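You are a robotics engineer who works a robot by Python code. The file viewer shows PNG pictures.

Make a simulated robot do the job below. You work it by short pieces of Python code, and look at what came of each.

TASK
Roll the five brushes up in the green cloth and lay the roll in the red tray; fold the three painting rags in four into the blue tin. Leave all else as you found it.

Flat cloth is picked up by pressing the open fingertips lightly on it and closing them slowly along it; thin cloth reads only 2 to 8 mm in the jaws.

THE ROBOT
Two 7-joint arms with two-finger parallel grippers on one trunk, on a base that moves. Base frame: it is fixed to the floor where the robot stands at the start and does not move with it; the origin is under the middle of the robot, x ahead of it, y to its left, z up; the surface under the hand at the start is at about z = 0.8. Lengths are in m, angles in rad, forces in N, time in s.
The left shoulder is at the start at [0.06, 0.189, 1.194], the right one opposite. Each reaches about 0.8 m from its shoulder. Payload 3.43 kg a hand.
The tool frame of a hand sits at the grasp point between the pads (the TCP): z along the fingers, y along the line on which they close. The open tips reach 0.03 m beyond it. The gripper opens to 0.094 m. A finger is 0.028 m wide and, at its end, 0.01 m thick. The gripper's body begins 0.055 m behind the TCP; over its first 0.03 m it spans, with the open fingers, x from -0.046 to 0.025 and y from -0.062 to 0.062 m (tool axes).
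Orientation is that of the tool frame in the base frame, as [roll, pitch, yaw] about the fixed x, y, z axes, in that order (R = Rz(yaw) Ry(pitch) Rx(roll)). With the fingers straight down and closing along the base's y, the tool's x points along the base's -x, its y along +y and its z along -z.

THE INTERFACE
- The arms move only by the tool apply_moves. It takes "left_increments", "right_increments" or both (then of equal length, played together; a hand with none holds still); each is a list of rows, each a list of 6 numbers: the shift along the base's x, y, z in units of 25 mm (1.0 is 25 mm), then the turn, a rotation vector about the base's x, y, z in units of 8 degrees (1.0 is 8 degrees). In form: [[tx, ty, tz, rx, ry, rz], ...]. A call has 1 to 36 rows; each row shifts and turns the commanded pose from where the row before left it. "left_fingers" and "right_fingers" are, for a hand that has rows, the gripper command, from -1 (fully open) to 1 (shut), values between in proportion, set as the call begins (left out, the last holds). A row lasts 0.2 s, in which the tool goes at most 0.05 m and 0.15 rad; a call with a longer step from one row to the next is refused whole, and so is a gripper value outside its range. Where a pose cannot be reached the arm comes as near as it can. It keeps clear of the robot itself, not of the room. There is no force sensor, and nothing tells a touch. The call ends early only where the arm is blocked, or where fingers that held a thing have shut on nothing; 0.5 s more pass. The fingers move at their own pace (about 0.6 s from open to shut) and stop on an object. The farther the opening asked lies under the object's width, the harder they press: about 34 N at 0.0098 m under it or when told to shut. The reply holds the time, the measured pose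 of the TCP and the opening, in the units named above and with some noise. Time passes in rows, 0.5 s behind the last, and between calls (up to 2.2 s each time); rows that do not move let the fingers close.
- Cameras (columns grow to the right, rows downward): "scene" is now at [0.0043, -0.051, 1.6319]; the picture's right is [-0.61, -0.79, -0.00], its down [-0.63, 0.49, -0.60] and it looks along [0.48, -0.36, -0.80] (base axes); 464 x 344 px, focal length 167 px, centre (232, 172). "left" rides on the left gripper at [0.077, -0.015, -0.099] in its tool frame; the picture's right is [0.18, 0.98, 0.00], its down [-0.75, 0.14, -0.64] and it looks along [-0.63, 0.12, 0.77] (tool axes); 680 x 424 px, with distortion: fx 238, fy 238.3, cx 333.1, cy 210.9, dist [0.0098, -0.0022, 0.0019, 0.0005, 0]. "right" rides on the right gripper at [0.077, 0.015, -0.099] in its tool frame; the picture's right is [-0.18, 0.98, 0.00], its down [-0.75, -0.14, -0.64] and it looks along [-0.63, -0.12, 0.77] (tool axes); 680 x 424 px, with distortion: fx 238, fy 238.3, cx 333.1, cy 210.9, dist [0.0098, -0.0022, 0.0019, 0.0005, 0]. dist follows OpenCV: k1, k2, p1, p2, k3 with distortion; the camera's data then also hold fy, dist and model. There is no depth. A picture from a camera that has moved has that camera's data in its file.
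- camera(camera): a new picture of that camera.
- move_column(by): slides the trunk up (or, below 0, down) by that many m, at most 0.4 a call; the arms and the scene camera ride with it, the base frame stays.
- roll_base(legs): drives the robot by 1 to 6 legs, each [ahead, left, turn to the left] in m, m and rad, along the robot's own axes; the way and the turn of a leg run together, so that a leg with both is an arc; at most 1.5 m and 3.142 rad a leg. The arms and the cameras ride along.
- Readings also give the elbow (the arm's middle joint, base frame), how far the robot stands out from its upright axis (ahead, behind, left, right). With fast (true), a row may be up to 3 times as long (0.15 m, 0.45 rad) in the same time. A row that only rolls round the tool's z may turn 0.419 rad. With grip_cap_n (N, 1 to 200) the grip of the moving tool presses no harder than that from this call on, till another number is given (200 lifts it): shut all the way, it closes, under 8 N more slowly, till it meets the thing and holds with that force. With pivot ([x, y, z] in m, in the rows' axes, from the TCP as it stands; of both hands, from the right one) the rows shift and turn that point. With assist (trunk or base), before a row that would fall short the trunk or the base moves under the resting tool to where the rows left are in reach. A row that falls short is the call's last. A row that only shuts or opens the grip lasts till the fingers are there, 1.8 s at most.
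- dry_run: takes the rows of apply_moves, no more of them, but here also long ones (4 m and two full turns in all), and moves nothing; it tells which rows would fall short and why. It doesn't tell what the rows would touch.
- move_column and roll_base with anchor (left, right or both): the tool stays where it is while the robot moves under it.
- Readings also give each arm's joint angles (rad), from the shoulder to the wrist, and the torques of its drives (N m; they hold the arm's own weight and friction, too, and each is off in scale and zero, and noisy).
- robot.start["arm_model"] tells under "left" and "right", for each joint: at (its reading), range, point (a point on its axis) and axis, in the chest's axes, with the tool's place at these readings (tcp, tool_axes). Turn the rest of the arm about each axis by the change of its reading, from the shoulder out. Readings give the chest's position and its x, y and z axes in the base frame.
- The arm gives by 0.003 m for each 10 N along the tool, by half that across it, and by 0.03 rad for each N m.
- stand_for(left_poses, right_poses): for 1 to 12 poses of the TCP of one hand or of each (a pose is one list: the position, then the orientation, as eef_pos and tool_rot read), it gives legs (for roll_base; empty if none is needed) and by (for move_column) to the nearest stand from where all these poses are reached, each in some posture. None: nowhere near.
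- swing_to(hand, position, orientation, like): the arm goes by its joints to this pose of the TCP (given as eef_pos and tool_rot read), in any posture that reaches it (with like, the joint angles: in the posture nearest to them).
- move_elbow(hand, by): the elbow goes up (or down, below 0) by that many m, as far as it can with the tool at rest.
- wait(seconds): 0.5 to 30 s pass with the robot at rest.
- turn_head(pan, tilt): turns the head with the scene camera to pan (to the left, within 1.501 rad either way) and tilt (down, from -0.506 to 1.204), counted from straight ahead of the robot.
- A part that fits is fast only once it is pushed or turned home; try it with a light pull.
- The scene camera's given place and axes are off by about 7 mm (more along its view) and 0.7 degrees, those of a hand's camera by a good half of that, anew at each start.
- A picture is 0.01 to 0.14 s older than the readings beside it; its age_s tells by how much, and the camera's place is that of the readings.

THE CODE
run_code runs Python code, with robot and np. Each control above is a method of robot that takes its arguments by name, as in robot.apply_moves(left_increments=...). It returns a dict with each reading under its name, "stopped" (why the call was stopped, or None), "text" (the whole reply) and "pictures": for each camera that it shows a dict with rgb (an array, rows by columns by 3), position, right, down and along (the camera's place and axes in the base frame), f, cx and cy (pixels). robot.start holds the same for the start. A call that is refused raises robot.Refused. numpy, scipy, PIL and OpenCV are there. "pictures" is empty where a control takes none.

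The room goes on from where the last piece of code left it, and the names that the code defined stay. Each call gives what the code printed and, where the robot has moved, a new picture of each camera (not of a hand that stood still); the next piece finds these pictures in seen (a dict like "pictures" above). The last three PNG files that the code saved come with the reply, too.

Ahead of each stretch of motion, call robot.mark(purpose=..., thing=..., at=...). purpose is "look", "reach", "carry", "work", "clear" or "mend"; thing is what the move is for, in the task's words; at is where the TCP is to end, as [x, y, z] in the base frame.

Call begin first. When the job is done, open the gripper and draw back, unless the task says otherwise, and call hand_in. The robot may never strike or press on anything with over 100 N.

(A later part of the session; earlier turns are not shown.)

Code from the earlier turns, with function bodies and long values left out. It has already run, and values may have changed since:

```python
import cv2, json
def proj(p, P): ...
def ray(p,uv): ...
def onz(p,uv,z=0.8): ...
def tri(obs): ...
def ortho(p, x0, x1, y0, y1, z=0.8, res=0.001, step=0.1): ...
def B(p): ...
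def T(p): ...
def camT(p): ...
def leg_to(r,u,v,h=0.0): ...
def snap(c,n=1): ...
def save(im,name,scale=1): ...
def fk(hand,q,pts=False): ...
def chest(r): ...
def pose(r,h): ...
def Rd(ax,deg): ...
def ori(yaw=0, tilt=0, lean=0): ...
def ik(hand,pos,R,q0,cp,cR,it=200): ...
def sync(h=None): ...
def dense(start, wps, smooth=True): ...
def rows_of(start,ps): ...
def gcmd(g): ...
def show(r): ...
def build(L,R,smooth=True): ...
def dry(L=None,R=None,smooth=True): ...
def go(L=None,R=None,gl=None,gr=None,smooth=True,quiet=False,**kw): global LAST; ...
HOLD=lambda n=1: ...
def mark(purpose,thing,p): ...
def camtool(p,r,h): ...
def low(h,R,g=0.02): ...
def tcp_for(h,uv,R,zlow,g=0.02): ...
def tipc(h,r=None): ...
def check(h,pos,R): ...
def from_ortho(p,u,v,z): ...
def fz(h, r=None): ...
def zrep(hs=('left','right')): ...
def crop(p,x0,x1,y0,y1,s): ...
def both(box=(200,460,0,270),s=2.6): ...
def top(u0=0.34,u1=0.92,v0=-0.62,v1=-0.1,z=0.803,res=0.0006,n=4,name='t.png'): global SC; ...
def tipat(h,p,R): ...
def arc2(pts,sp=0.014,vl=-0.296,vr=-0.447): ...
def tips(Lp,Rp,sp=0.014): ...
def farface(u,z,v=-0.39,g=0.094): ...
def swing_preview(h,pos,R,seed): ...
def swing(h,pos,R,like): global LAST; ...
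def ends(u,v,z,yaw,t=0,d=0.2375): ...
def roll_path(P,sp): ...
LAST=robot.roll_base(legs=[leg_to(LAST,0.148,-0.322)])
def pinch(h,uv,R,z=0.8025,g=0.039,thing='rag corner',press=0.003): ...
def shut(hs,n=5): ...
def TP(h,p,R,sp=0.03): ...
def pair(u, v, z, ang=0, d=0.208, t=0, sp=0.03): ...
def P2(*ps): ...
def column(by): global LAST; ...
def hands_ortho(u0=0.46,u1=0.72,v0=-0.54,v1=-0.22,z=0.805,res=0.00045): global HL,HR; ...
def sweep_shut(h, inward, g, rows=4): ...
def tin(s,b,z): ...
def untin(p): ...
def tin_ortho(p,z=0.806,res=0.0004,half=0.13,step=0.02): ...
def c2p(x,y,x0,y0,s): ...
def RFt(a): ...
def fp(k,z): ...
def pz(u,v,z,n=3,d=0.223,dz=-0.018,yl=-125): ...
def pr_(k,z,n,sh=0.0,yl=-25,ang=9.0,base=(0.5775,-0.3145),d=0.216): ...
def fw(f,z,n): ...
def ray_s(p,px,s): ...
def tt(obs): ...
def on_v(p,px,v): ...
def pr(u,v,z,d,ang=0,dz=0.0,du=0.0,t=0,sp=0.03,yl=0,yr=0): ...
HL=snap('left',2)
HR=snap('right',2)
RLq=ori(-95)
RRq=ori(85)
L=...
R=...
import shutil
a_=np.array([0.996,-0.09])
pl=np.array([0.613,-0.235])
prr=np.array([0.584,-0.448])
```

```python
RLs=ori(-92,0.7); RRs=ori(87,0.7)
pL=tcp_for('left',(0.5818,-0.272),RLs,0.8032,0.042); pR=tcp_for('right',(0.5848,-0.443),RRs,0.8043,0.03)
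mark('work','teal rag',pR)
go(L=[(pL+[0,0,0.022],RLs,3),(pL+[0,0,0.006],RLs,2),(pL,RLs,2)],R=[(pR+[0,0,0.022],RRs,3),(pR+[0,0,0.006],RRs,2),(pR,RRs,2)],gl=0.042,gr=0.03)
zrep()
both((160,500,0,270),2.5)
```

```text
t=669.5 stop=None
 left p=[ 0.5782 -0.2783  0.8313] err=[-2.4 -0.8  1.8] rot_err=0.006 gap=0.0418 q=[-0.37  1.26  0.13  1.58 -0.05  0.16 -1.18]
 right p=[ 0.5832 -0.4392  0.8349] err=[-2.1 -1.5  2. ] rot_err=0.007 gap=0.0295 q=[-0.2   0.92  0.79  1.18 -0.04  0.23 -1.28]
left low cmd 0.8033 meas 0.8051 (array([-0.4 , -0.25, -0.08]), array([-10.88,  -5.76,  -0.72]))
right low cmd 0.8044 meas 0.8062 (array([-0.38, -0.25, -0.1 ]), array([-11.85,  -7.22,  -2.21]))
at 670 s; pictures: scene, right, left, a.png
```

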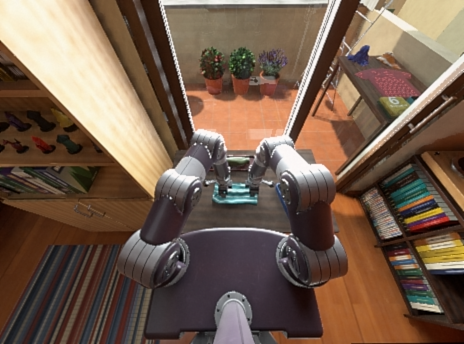

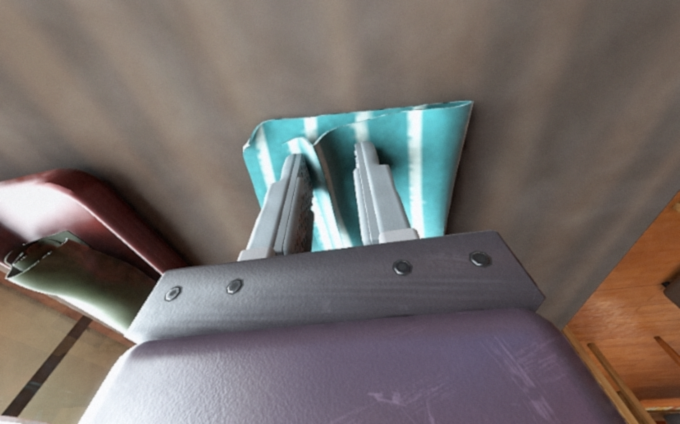

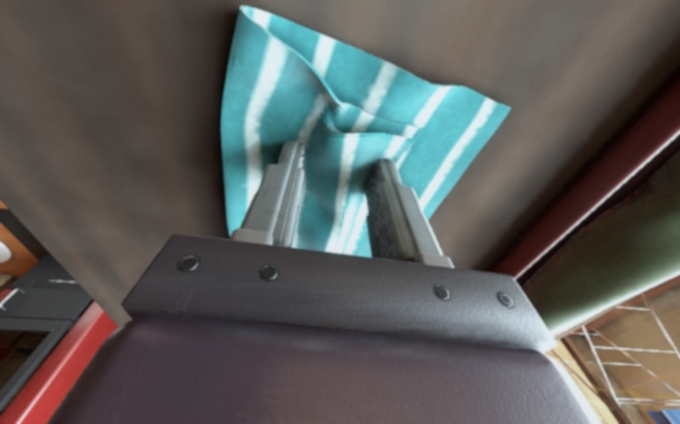

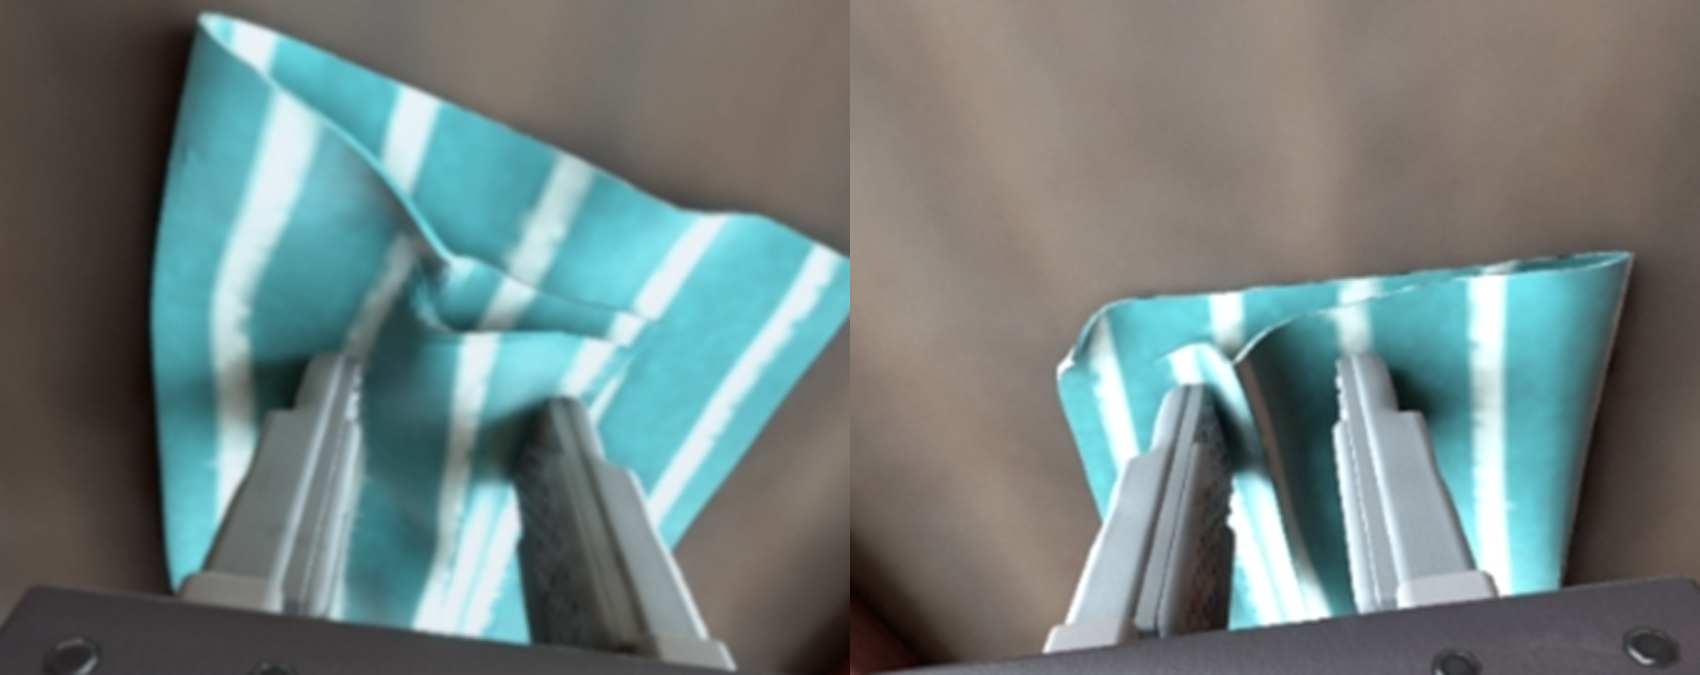

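```python
go(L=HOLD(1),R=HOLD(1),gl=0.05,gr=0.044,quiet=True)
both((160,500,0,270),2.5); shutil.copy('a.png','b.png')
go(L=HOLD(1),R=HOLD(1),gl=0.055,gr=0.055)
both((160,500,0,270),2.5)
```

```text
t=670.9 stop=None
 left p=[ 0.5784 -0.2781  0.8314] err=[-2.2 -0.7  1.9] rot_err=0.009 gap=0.0547 q=[-0.37  1.26  0.13  1.58 -0.06  0.16 -1.16]
 right p=[ 0.5841 -0.4393  0.8348] err=[-1.2 -1.6  1.9] rot_err=0.006 gap=0.0544 q=[-0.2   0.92  0.79  1.18 -0.04  0.24 -1.28]
at 671 s; pictures: scene, right, left, b.png, a.png
```

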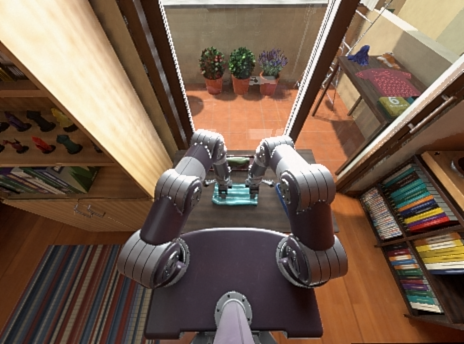

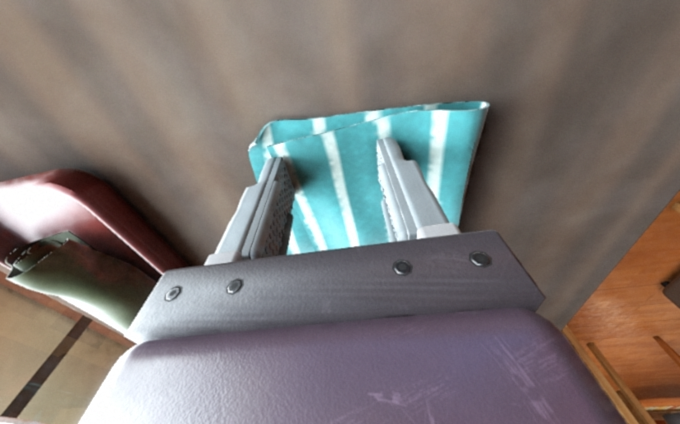

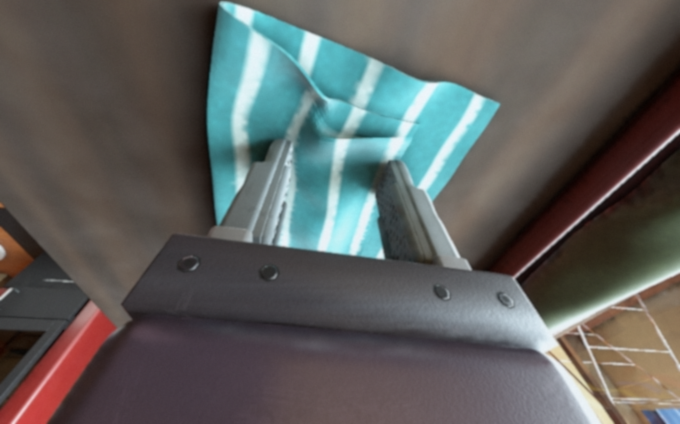

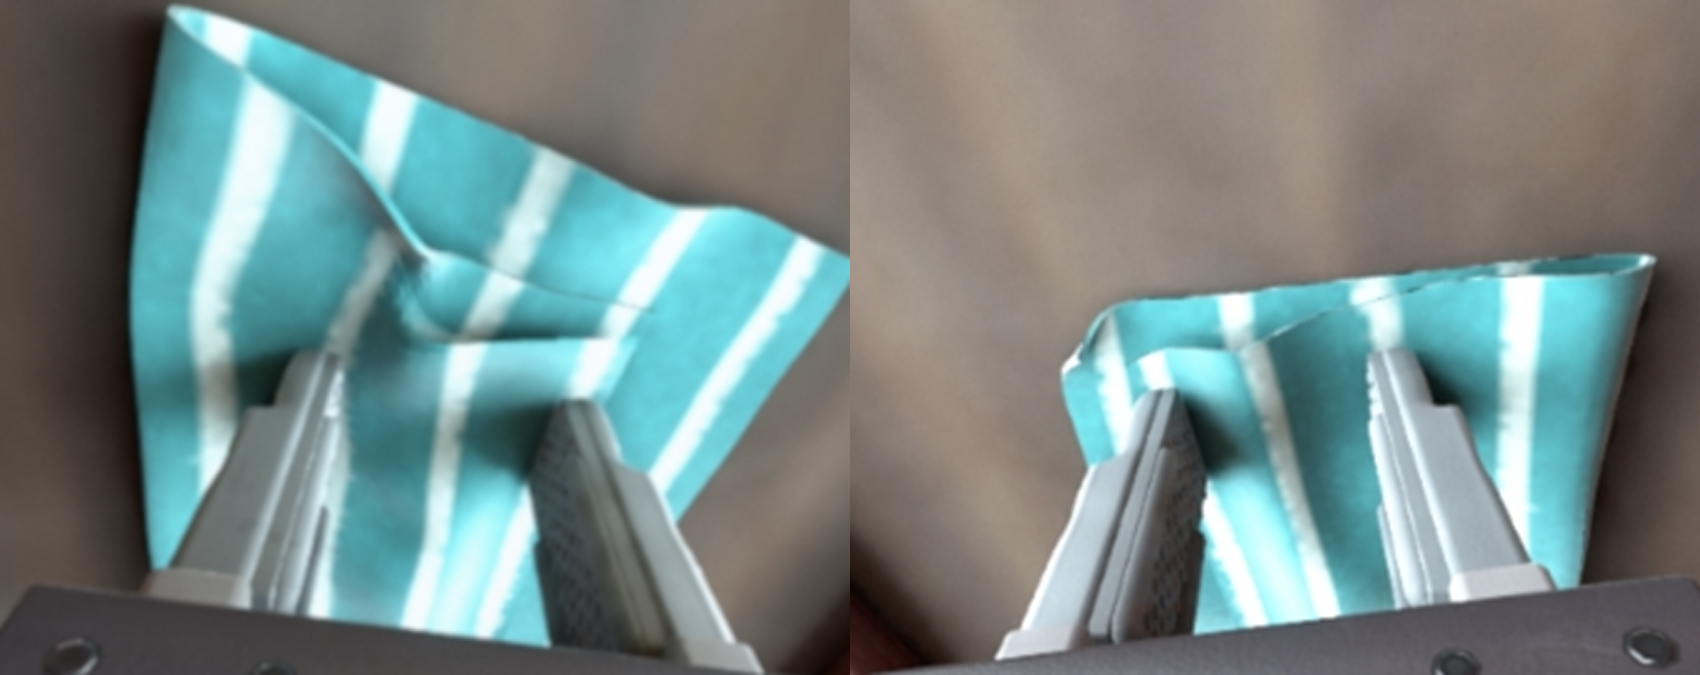

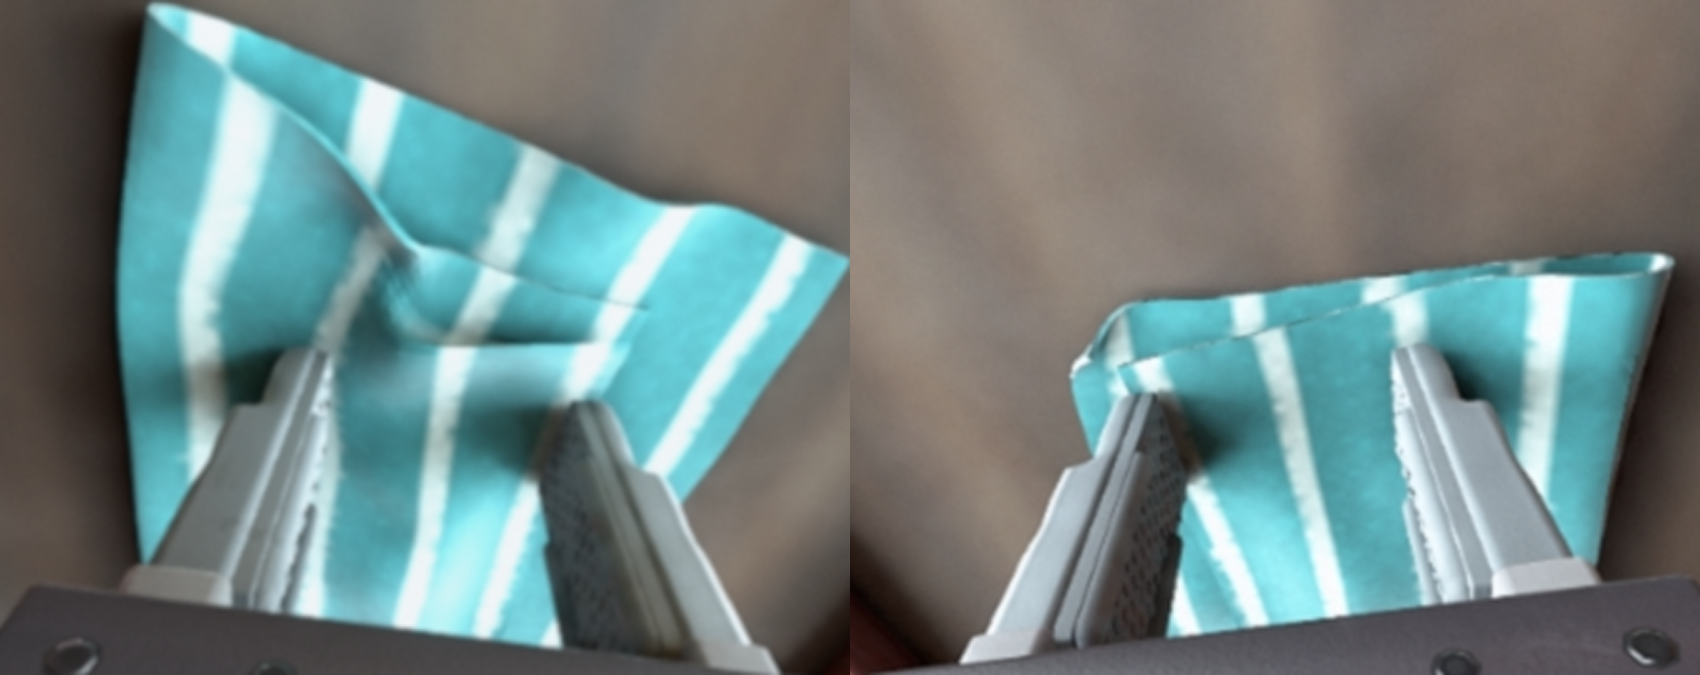

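```python
RE=Rd('z',-4)@ori(0,0,1.3)
mark('reach','teal rag',(0.565,-0.43,0.86))
L=[TP('left',(0.582,-0.272,0.83),RLs,2),TP('left',(0.60,-0.24,0.865),ori(-60),6),TP('left',(0.61,-0.225,0.875),ori(-25),6)]
R=[TP('right',(0.585,-0.443,0.83),RRs,2),TP('right',(0.575,-0.44,0.865),ori(42),6),TP('right',(0.565,-0.432,0.865),RE,6)]
go(L=L,R=R)
hands_ortho(0.47,0.69,-0.50,-0.18,res=0.0004)
top(0.42,0.72,-0.52,-0.16,res=0.0004)
```

```text
t=674.3 stop=None
 left p=[ 0.6122 -0.2282  0.9013] err=[-2.5 -0.3  0.3] rot_err=0.007 gap=0.0547 q=[-0.22  1.09  0.1   1.66 -0.01  0.3  -0.19]
 right p=[ 0.5677 -0.4353  0.8937] err=[-2.5 -1.7  0.4] rot_err=0.002 gap=0.0544 q=[-0.21  0.67  0.86  1.33  0.08  0.27  0.19]
at 674 s; pictures: scene, right, left, a.png, t.png
```

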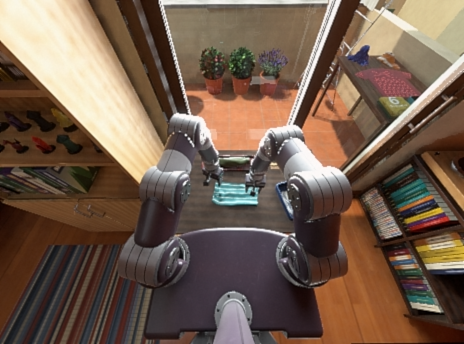

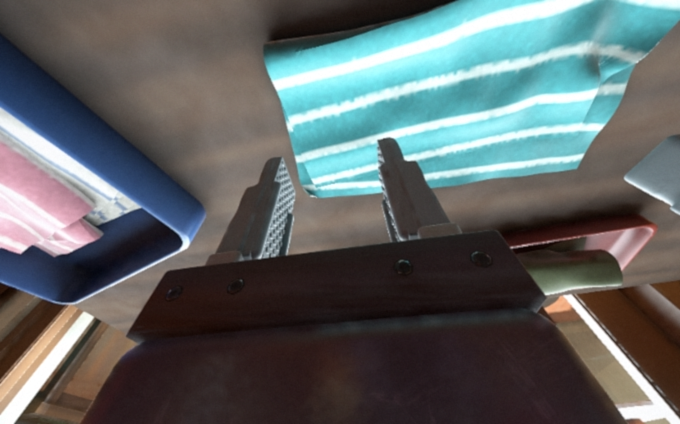

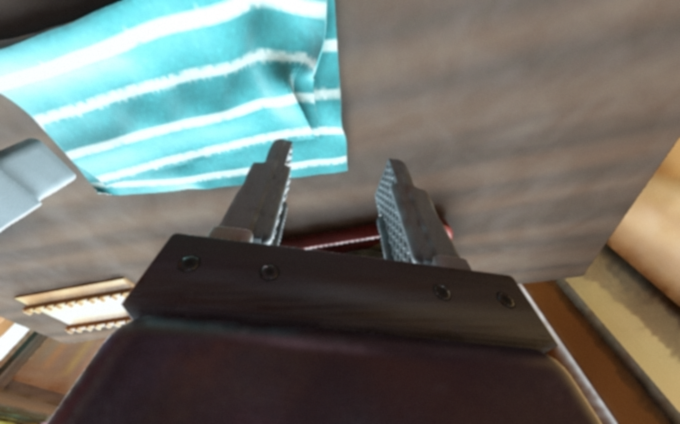

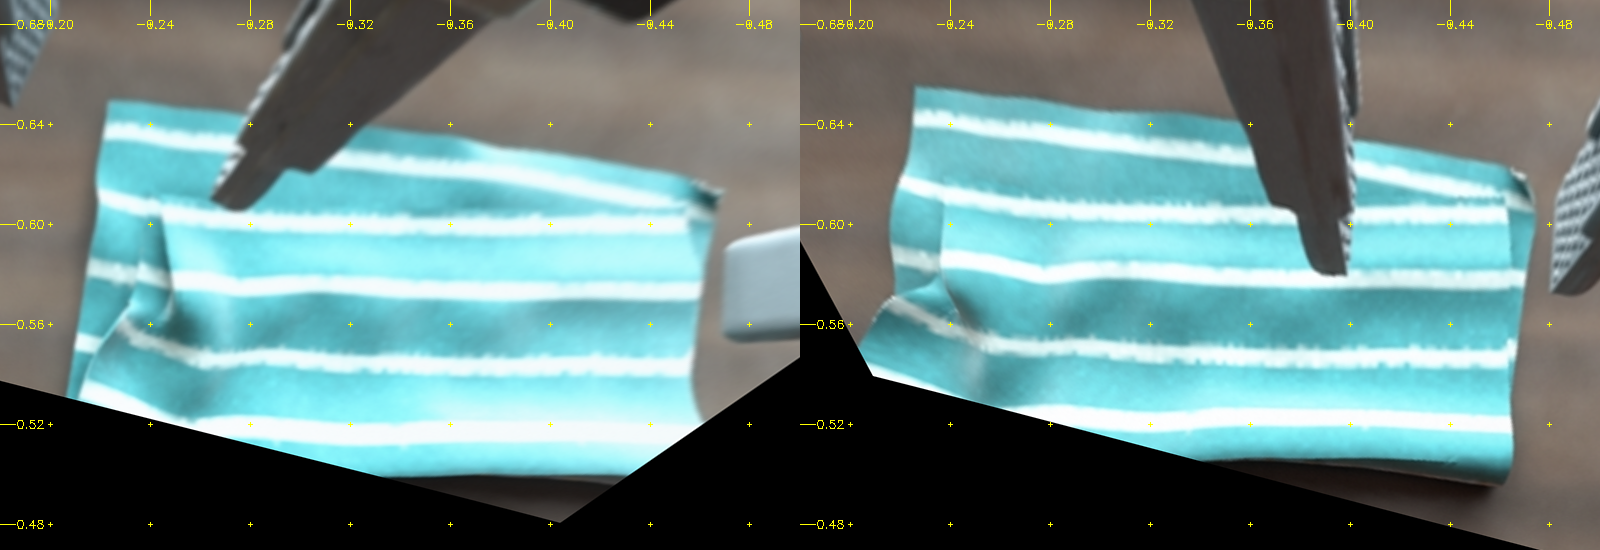

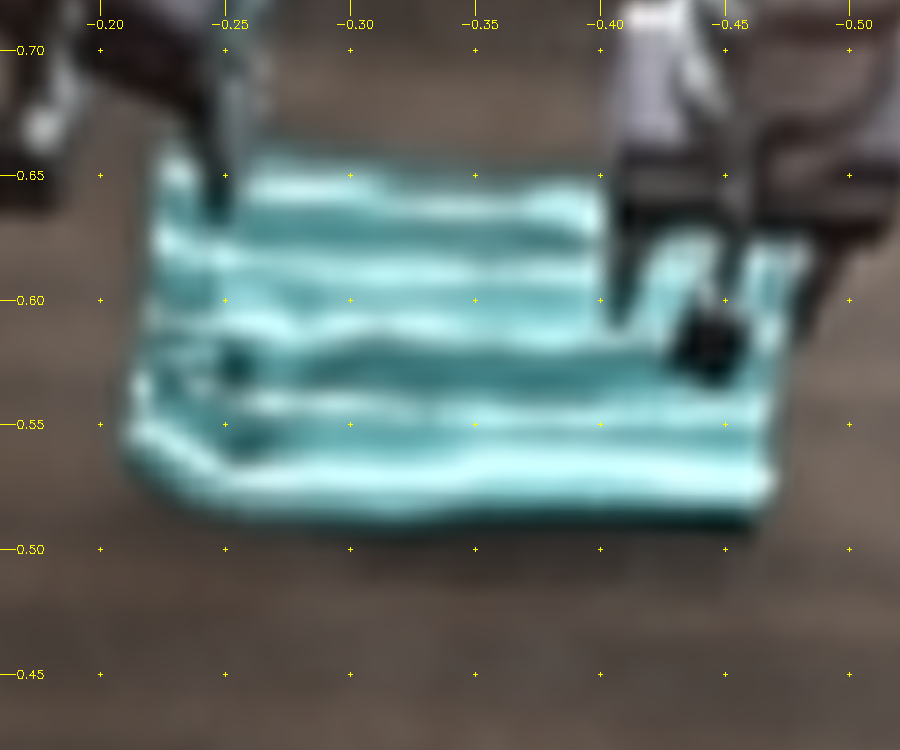

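```python
RLf=ori(-5)
p=tcp_for('left',(0.600,-0.2455),RLf,0.8066,0.036)
mark('mend','teal rag',p)
go(L=[(p+[0,0,0.025],RLf,4),(p,RLf,3)],gl=0.036,quiet=True); zrep(['left'])
HLa=snap('left',3)
shut(['left'],5)
HL=snap('left',3)
im=np.hstack([crop(HLa,230,450,40,255,4),crop(HL,230,450,40,255,4)])
save((255*(im/255.)**1.3).astype(np.uint8),'a.png')
```

```text
left low cmd 0.8066 meas 0.8067 (array([-0.41, -0.26, -0.09]), array([-12.65,  -6.18,  -0.69]))
t=680.2 stop=None
 left p=[ 0.6038 -0.2471  0.836 ] err=[-1.6 -0.5  3.4] rot_err=0.007 gap=0.0032 q=[-0.27  1.26  0.13  1.52  0.01  0.23  0.18]
 right p=[ 0.5679 -0.4355  0.8938] err=[-2.3 -1.9  0.5] rot_err=0.004 gap=0.0544 q=[-0.21  0.67  0.86  1.33  0.08  0.27  0.19]
at 680 s; pictures: scene, left, a.png
```

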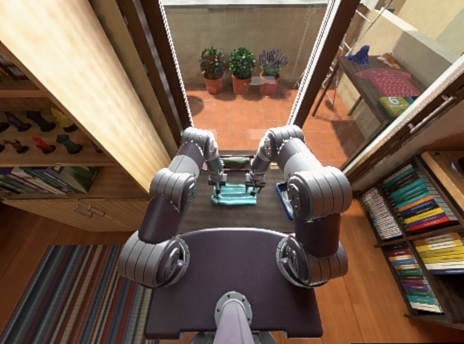

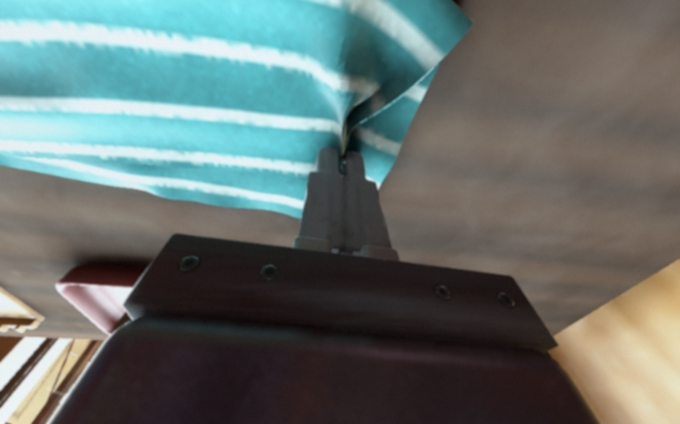

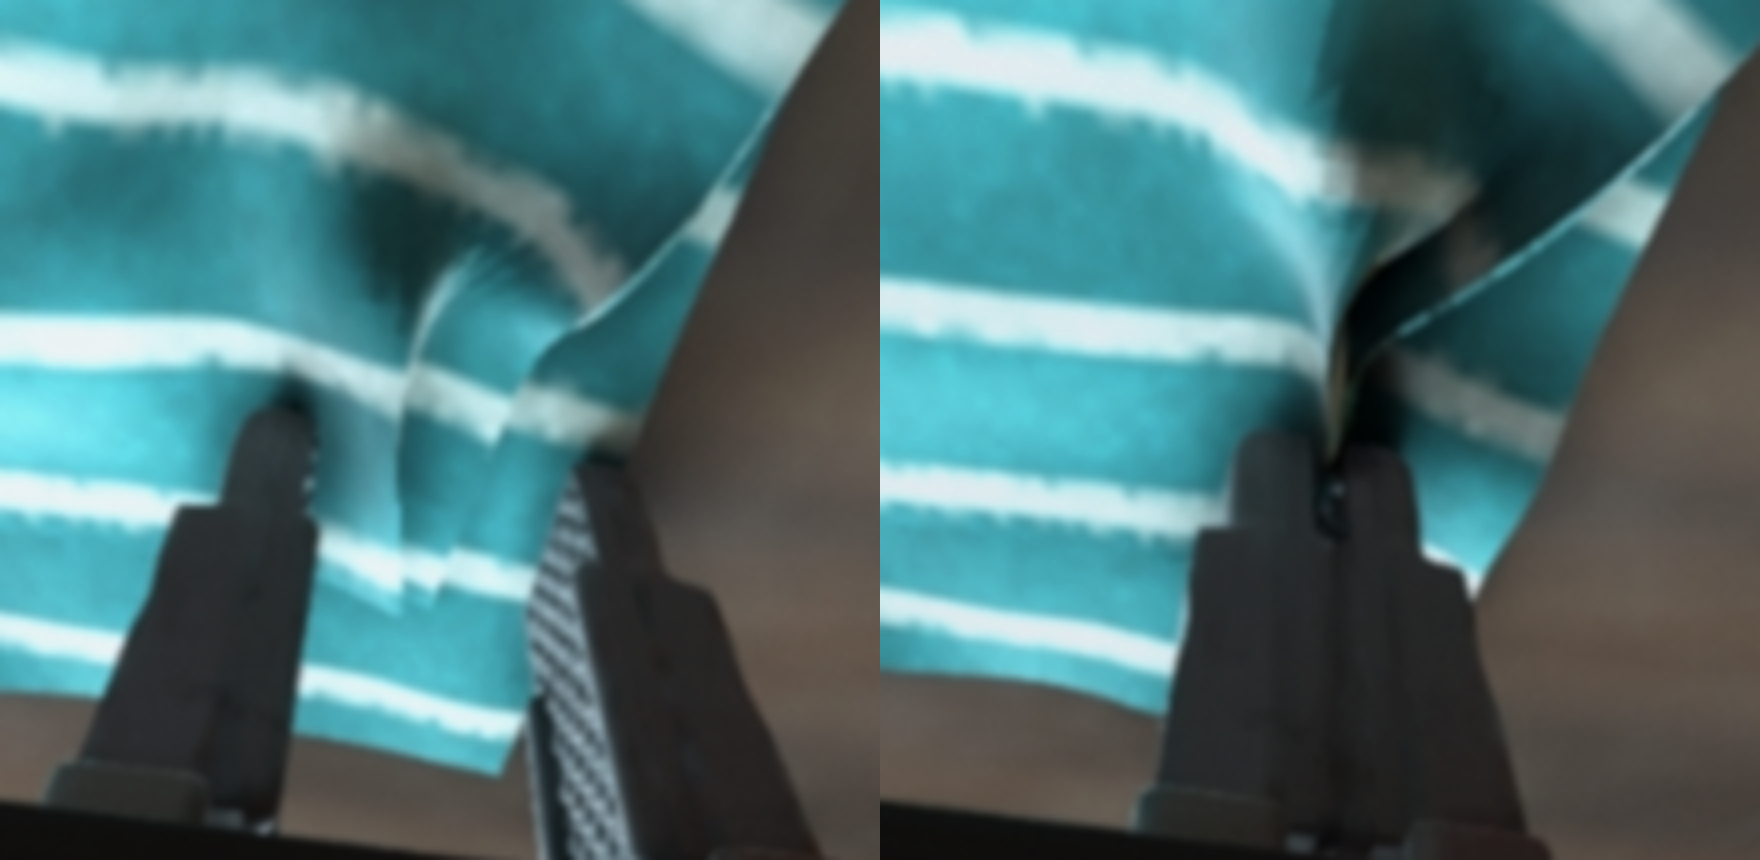

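```python
mark('mend','teal rag',(0.632,-0.246,0.817))
go(L=[TP('left',(0.606,-0.246,0.82),RLf,2),TP('left',(0.622,-0.246,0.826),RLf,2),TP('left',(0.632,-0.247,0.818),RLf,2)],quiet=True)
HLa=snap('left',2)
go(L=[TP('left',(0.632,-0.243,0.818),RLf,2)],gl=0.055,grip_cap_n=200,quiet=True)
mark('clear','teal rag',(0.63,-0.20,0.89))
go(L=[TP('left',(0.632,-0.24,0.85),RLf,3),TP('left',(0.62,-0.20,0.895),RLf,3)])
hands_ortho(0.47,0.69,-0.50,-0.18,res=0.0004)
top(0.42,0.72,-0.52,-0.16,res=0.0004)
```

```text
t=684.5 stop=None
 left p=[ 0.6229 -0.2009  0.9219] err=[-2.5  0.3  0.9] rot_err=0.007 gap=0.0554 q=[-0.15  1.03  0.12  1.66  0.    0.34  0.07]
 right p=[ 0.5681 -0.4351  0.8938] err=[-2.1 -1.5  0.5] rot_err=0.003 gap=0.0544 q=[-0.21  0.67  0.86  1.33  0.08  0.27  0.19]
at 684 s; pictures: scene, left, a.png, t.png
```

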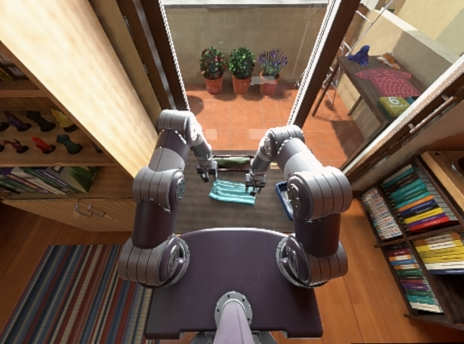

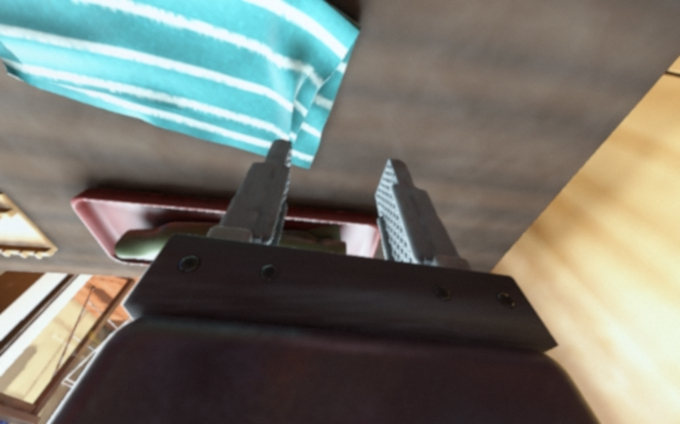

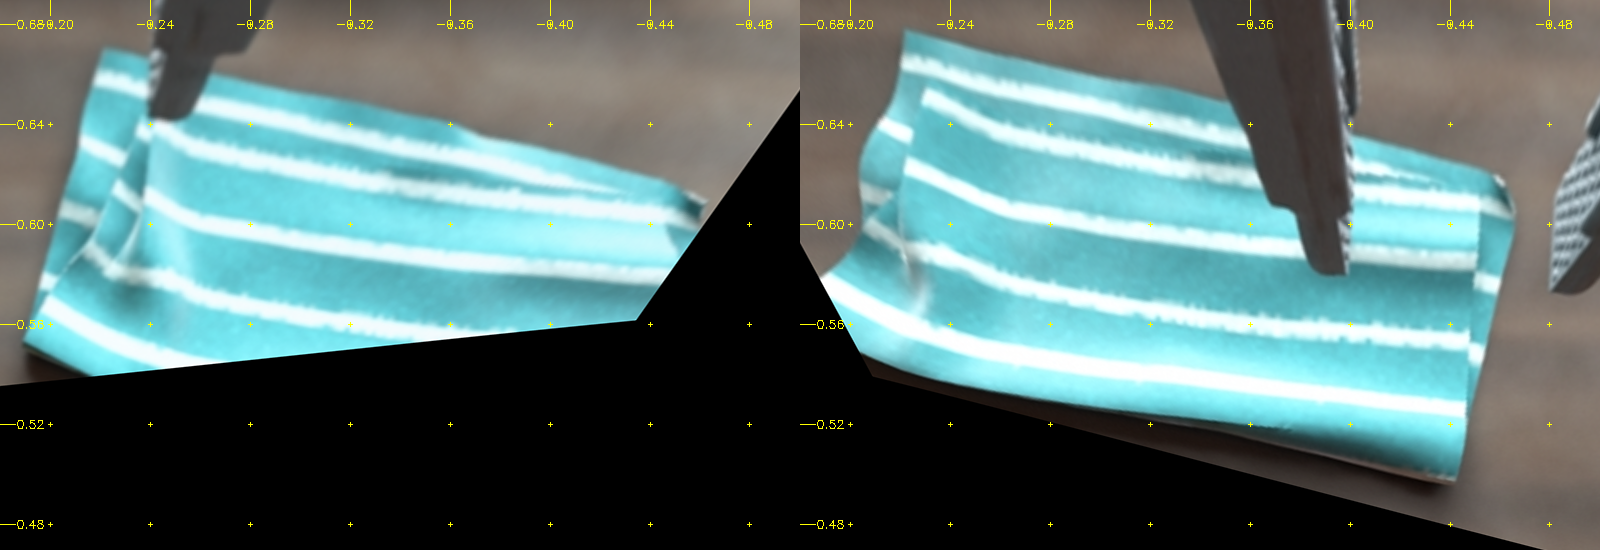

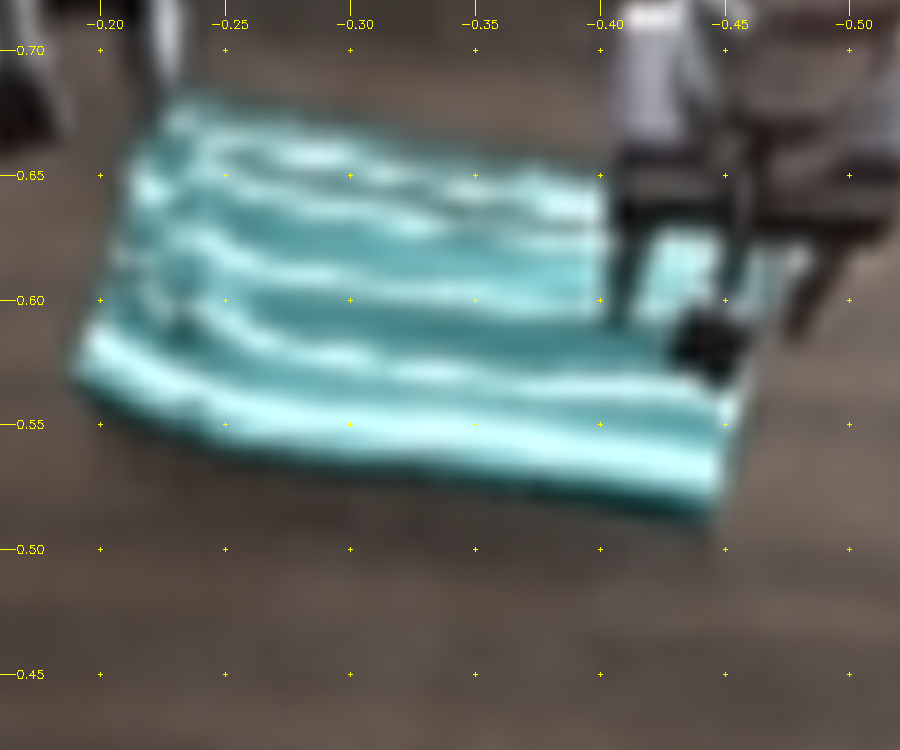

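```python
RE=Rd('z',-10)@ori(0,0,1.3)
p=tcp_for('right',(0.5668,-0.4148),RE,0.8016,0.062)
mark('reach','teal rag',p)
go(R=[(p+[0,0,0.02],RE,3)],gr=0.062,quiet=True)
HRa=snap('right',3)
go(R=[(p+[0,0,0.008],RE,2)])
HR=snap('right',3)
save(np.hstack([ortho(HR,0.49,0.63,-0.49,-0.35,z=0.805,res=0.0002,step=0.02),cv2.resize(crop(HR,200,460,30,250,3),(827,700))]),'a.png')
```

```text
t=686.5 stop=None
 left p=[ 0.6234 -0.201   0.9217] err=[-2.   0.2  0.7] rot_err=0.008 gap=0.0554 q=[-0.15  1.03  0.12  1.65  0.    0.35  0.07]
 right p=[ 0.5698 -0.4179  0.8395] err=[-2.  -1.   0.7] rot_err=0.008 gap=0.0626 q=[-0.25  0.88  0.83  1.19  0.09  0.24  0.34]
at 687 s; pictures: scene, right, a.png
```

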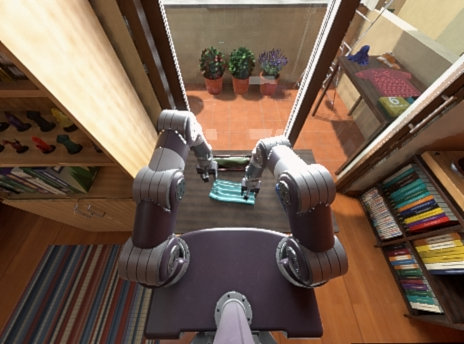

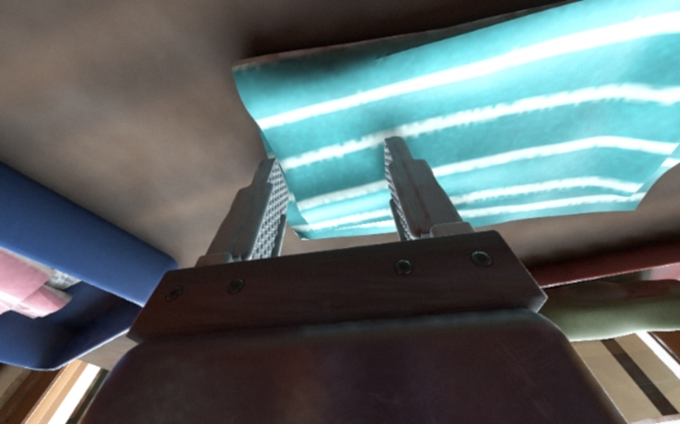

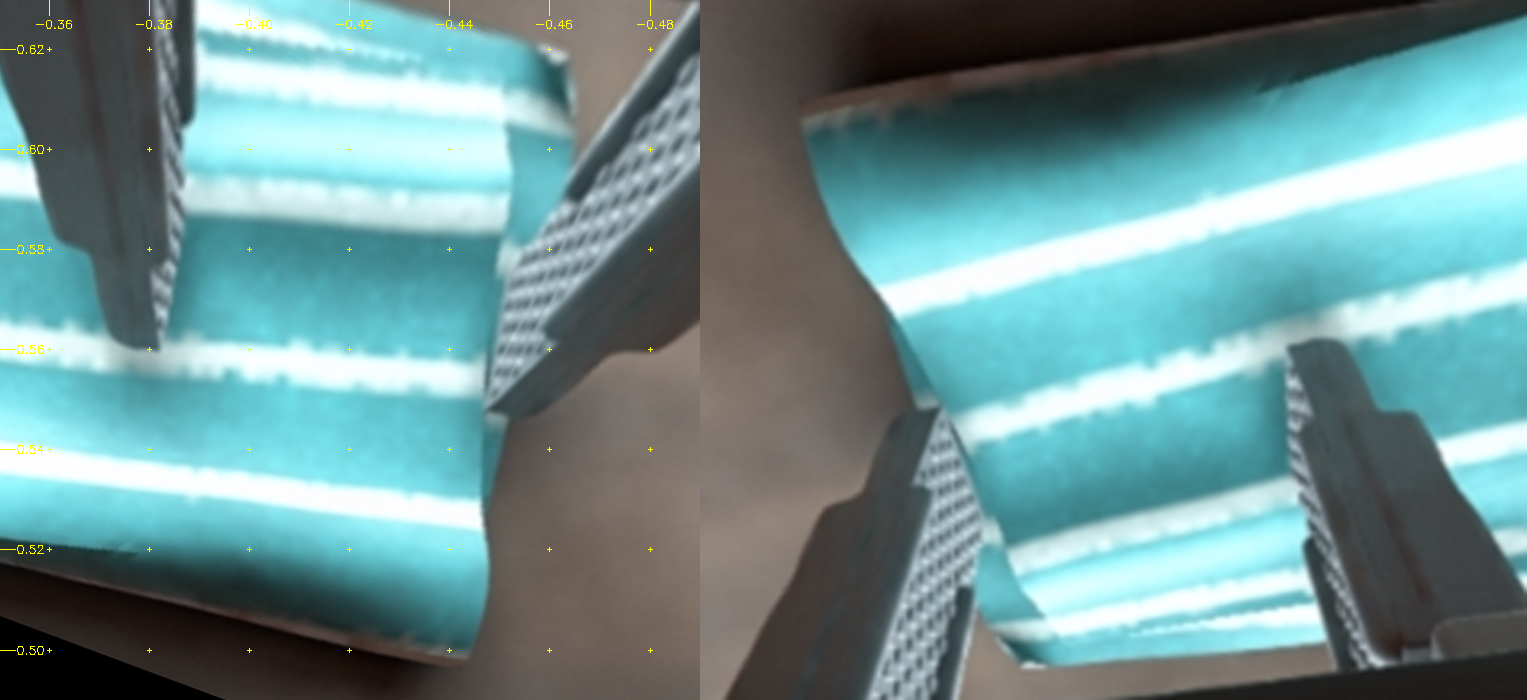

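```python
RE=Rd('z',-10)@ori(0,0,0.7)
p=tcp_for('right',(0.5674,-0.4112),RE,0.8018,0.062)
go(R=[(p+[0,0,0.005],RE,1),(p,RE,2)],quiet=True); zrep(['right'])
HRa=snap('right',2)
go(R=HOLD(7),gr=0.0,grip_cap_n=7.5,quiet=True); print(LAST['right_finger_gap'])
HRb=snap('right',2)
go(R=HOLD(1),gr=0.0,grip_cap_n=34)
HR=snap('right',3); HL=snap('left',2)
save(np.hstack([crop(HRa,200,460,0,250,2.4),crop(HRb,200,460,0,250,2.4),crop(HR,200,460,0,250,2.4)]),'a.png')
top(0.42,0.72,-0.52,-0.16,res=0.0004)
```

```text
right low cmd 0.8021 meas 0.8059 (array([-0.38, -0.25, -0.1 ]), array([-10.7 ,  -6.26,  -1.82]))
0.0173
t=693.3 stop=None
 left p=[ 0.623  -0.2011  0.922 ] err=[-2.4  0.1  1. ] rot_err=0.007 gap=0.0554 q=[-0.15  1.03  0.12  1.65  0.    0.35  0.07]
 right p=[ 0.5716 -0.4138  0.835 ] err=[-0.9 -0.8  4.4] rot_err=0.003 gap=0.0086 q=[-0.26  0.91  0.81  1.18  0.04  0.24  0.4 ]
at 693 s; pictures: scene, right, a.png, t.png
```

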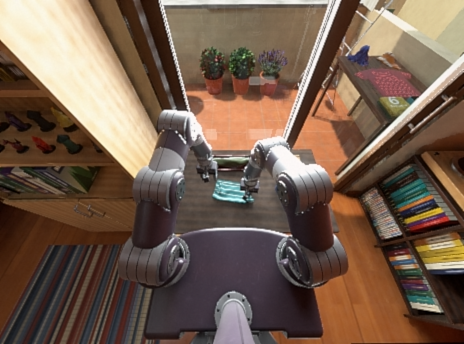

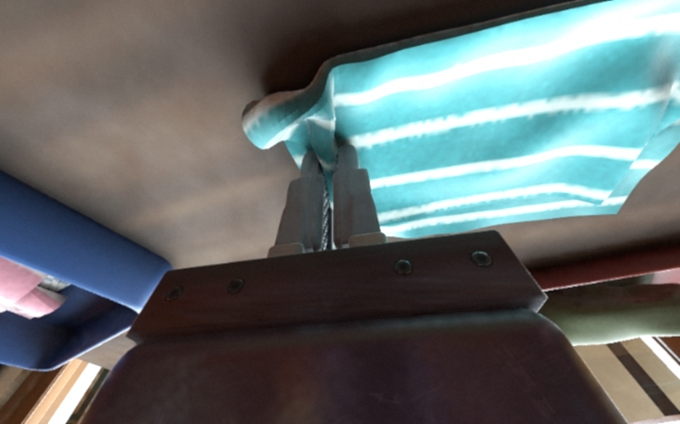

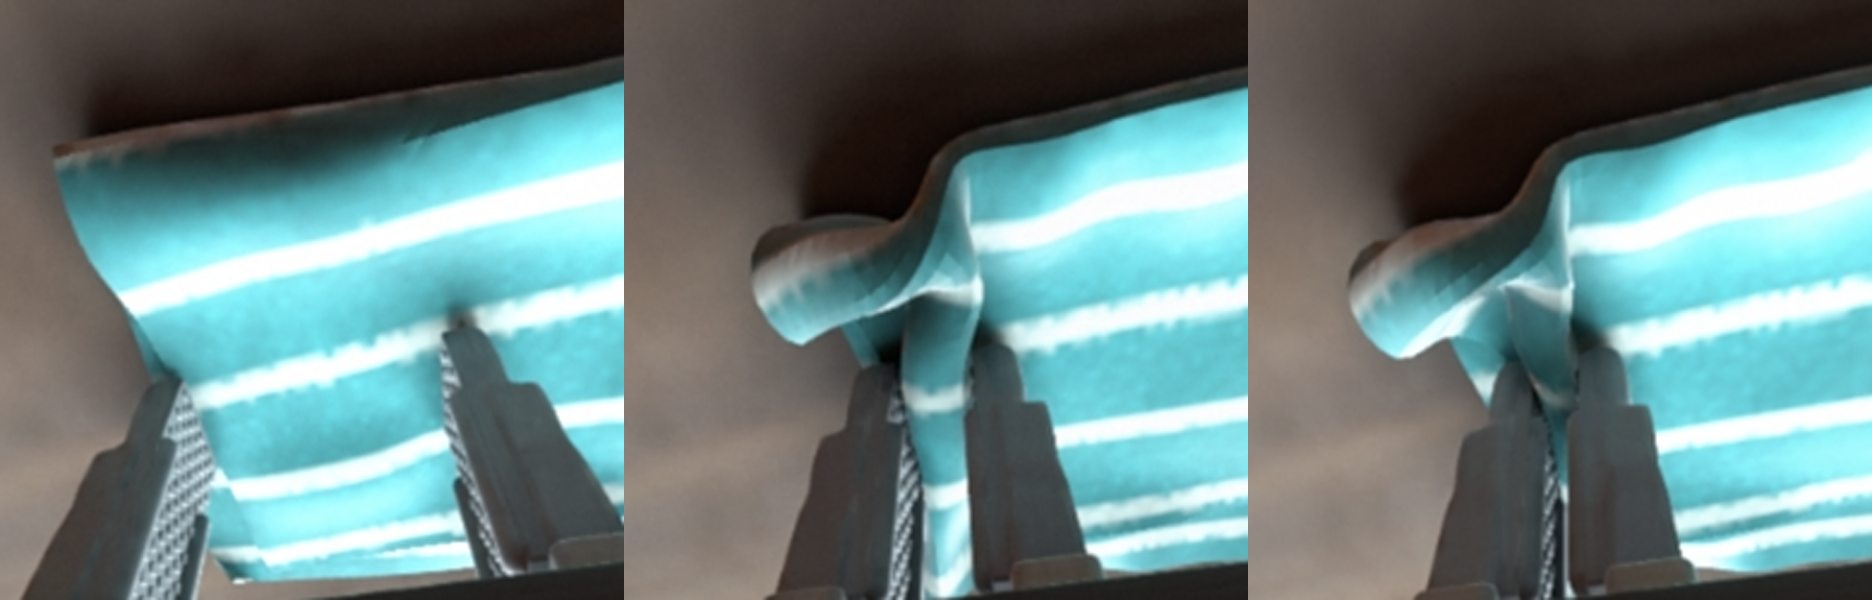

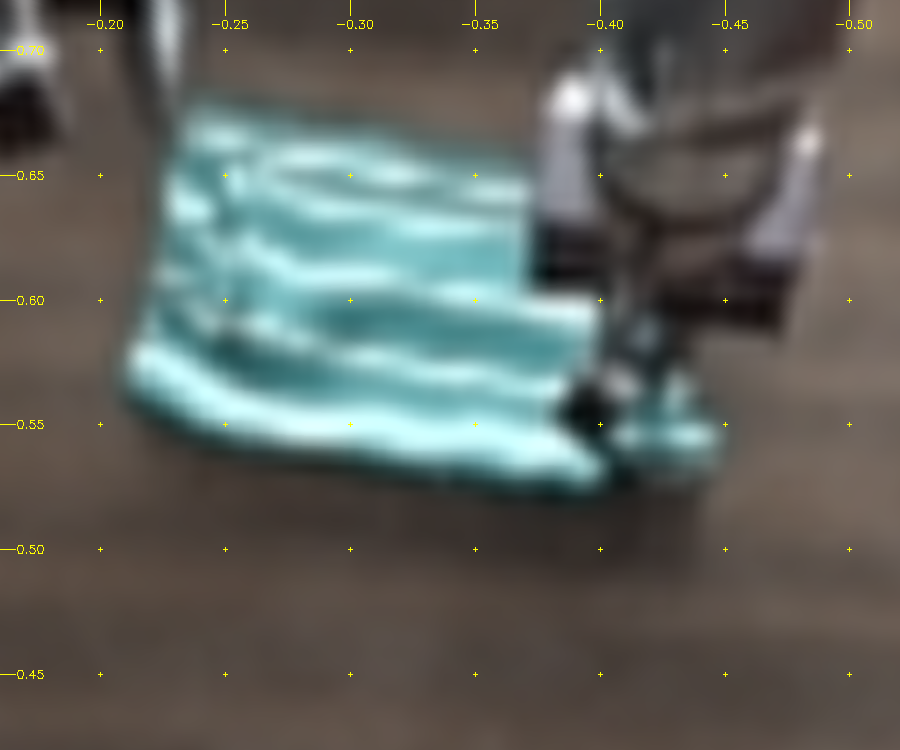

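```python
mark('carry','teal rag',(0.569,-0.40,0.87))
go(R=HOLD(1)+[TP('right',(0.5674,-0.411,0.825),RE,0.008)],gr=0.0,grip_cap_n=34,quiet=True); print(LAST['right_finger_gap'])
go(R=[TP('right',(0.569,-0.40,0.87),RE,0.014)])
HR=snap('right',3); HL=snap('left',2)
save(np.hstack([crop(HL,0,400,0,260,2.2),crop(HR,200,600,0,260,2.2)]),'a.png')
SC=snap('scene',8); save(crop(SC,200,275,160,225,14),'t.png')
```

```text
0.0043
t=695.7 stop=None
 left p=[ 0.6232 -0.2009  0.9218] err=[-2.3  0.3  0.8] rot_err=0.008 gap=0.0554 q=[-0.15  1.03  0.12  1.65  0.    0.35  0.07]
 right p=[ 0.5723 -0.4021  0.8996] err=[-1.7 -0.3  1.3] rot_err=0.001 gap=0.0043 q=[-0.29  0.7   0.81  1.32  0.04  0.3   0.43]
at 696 s; pictures: scene, right, a.png, t.png
```

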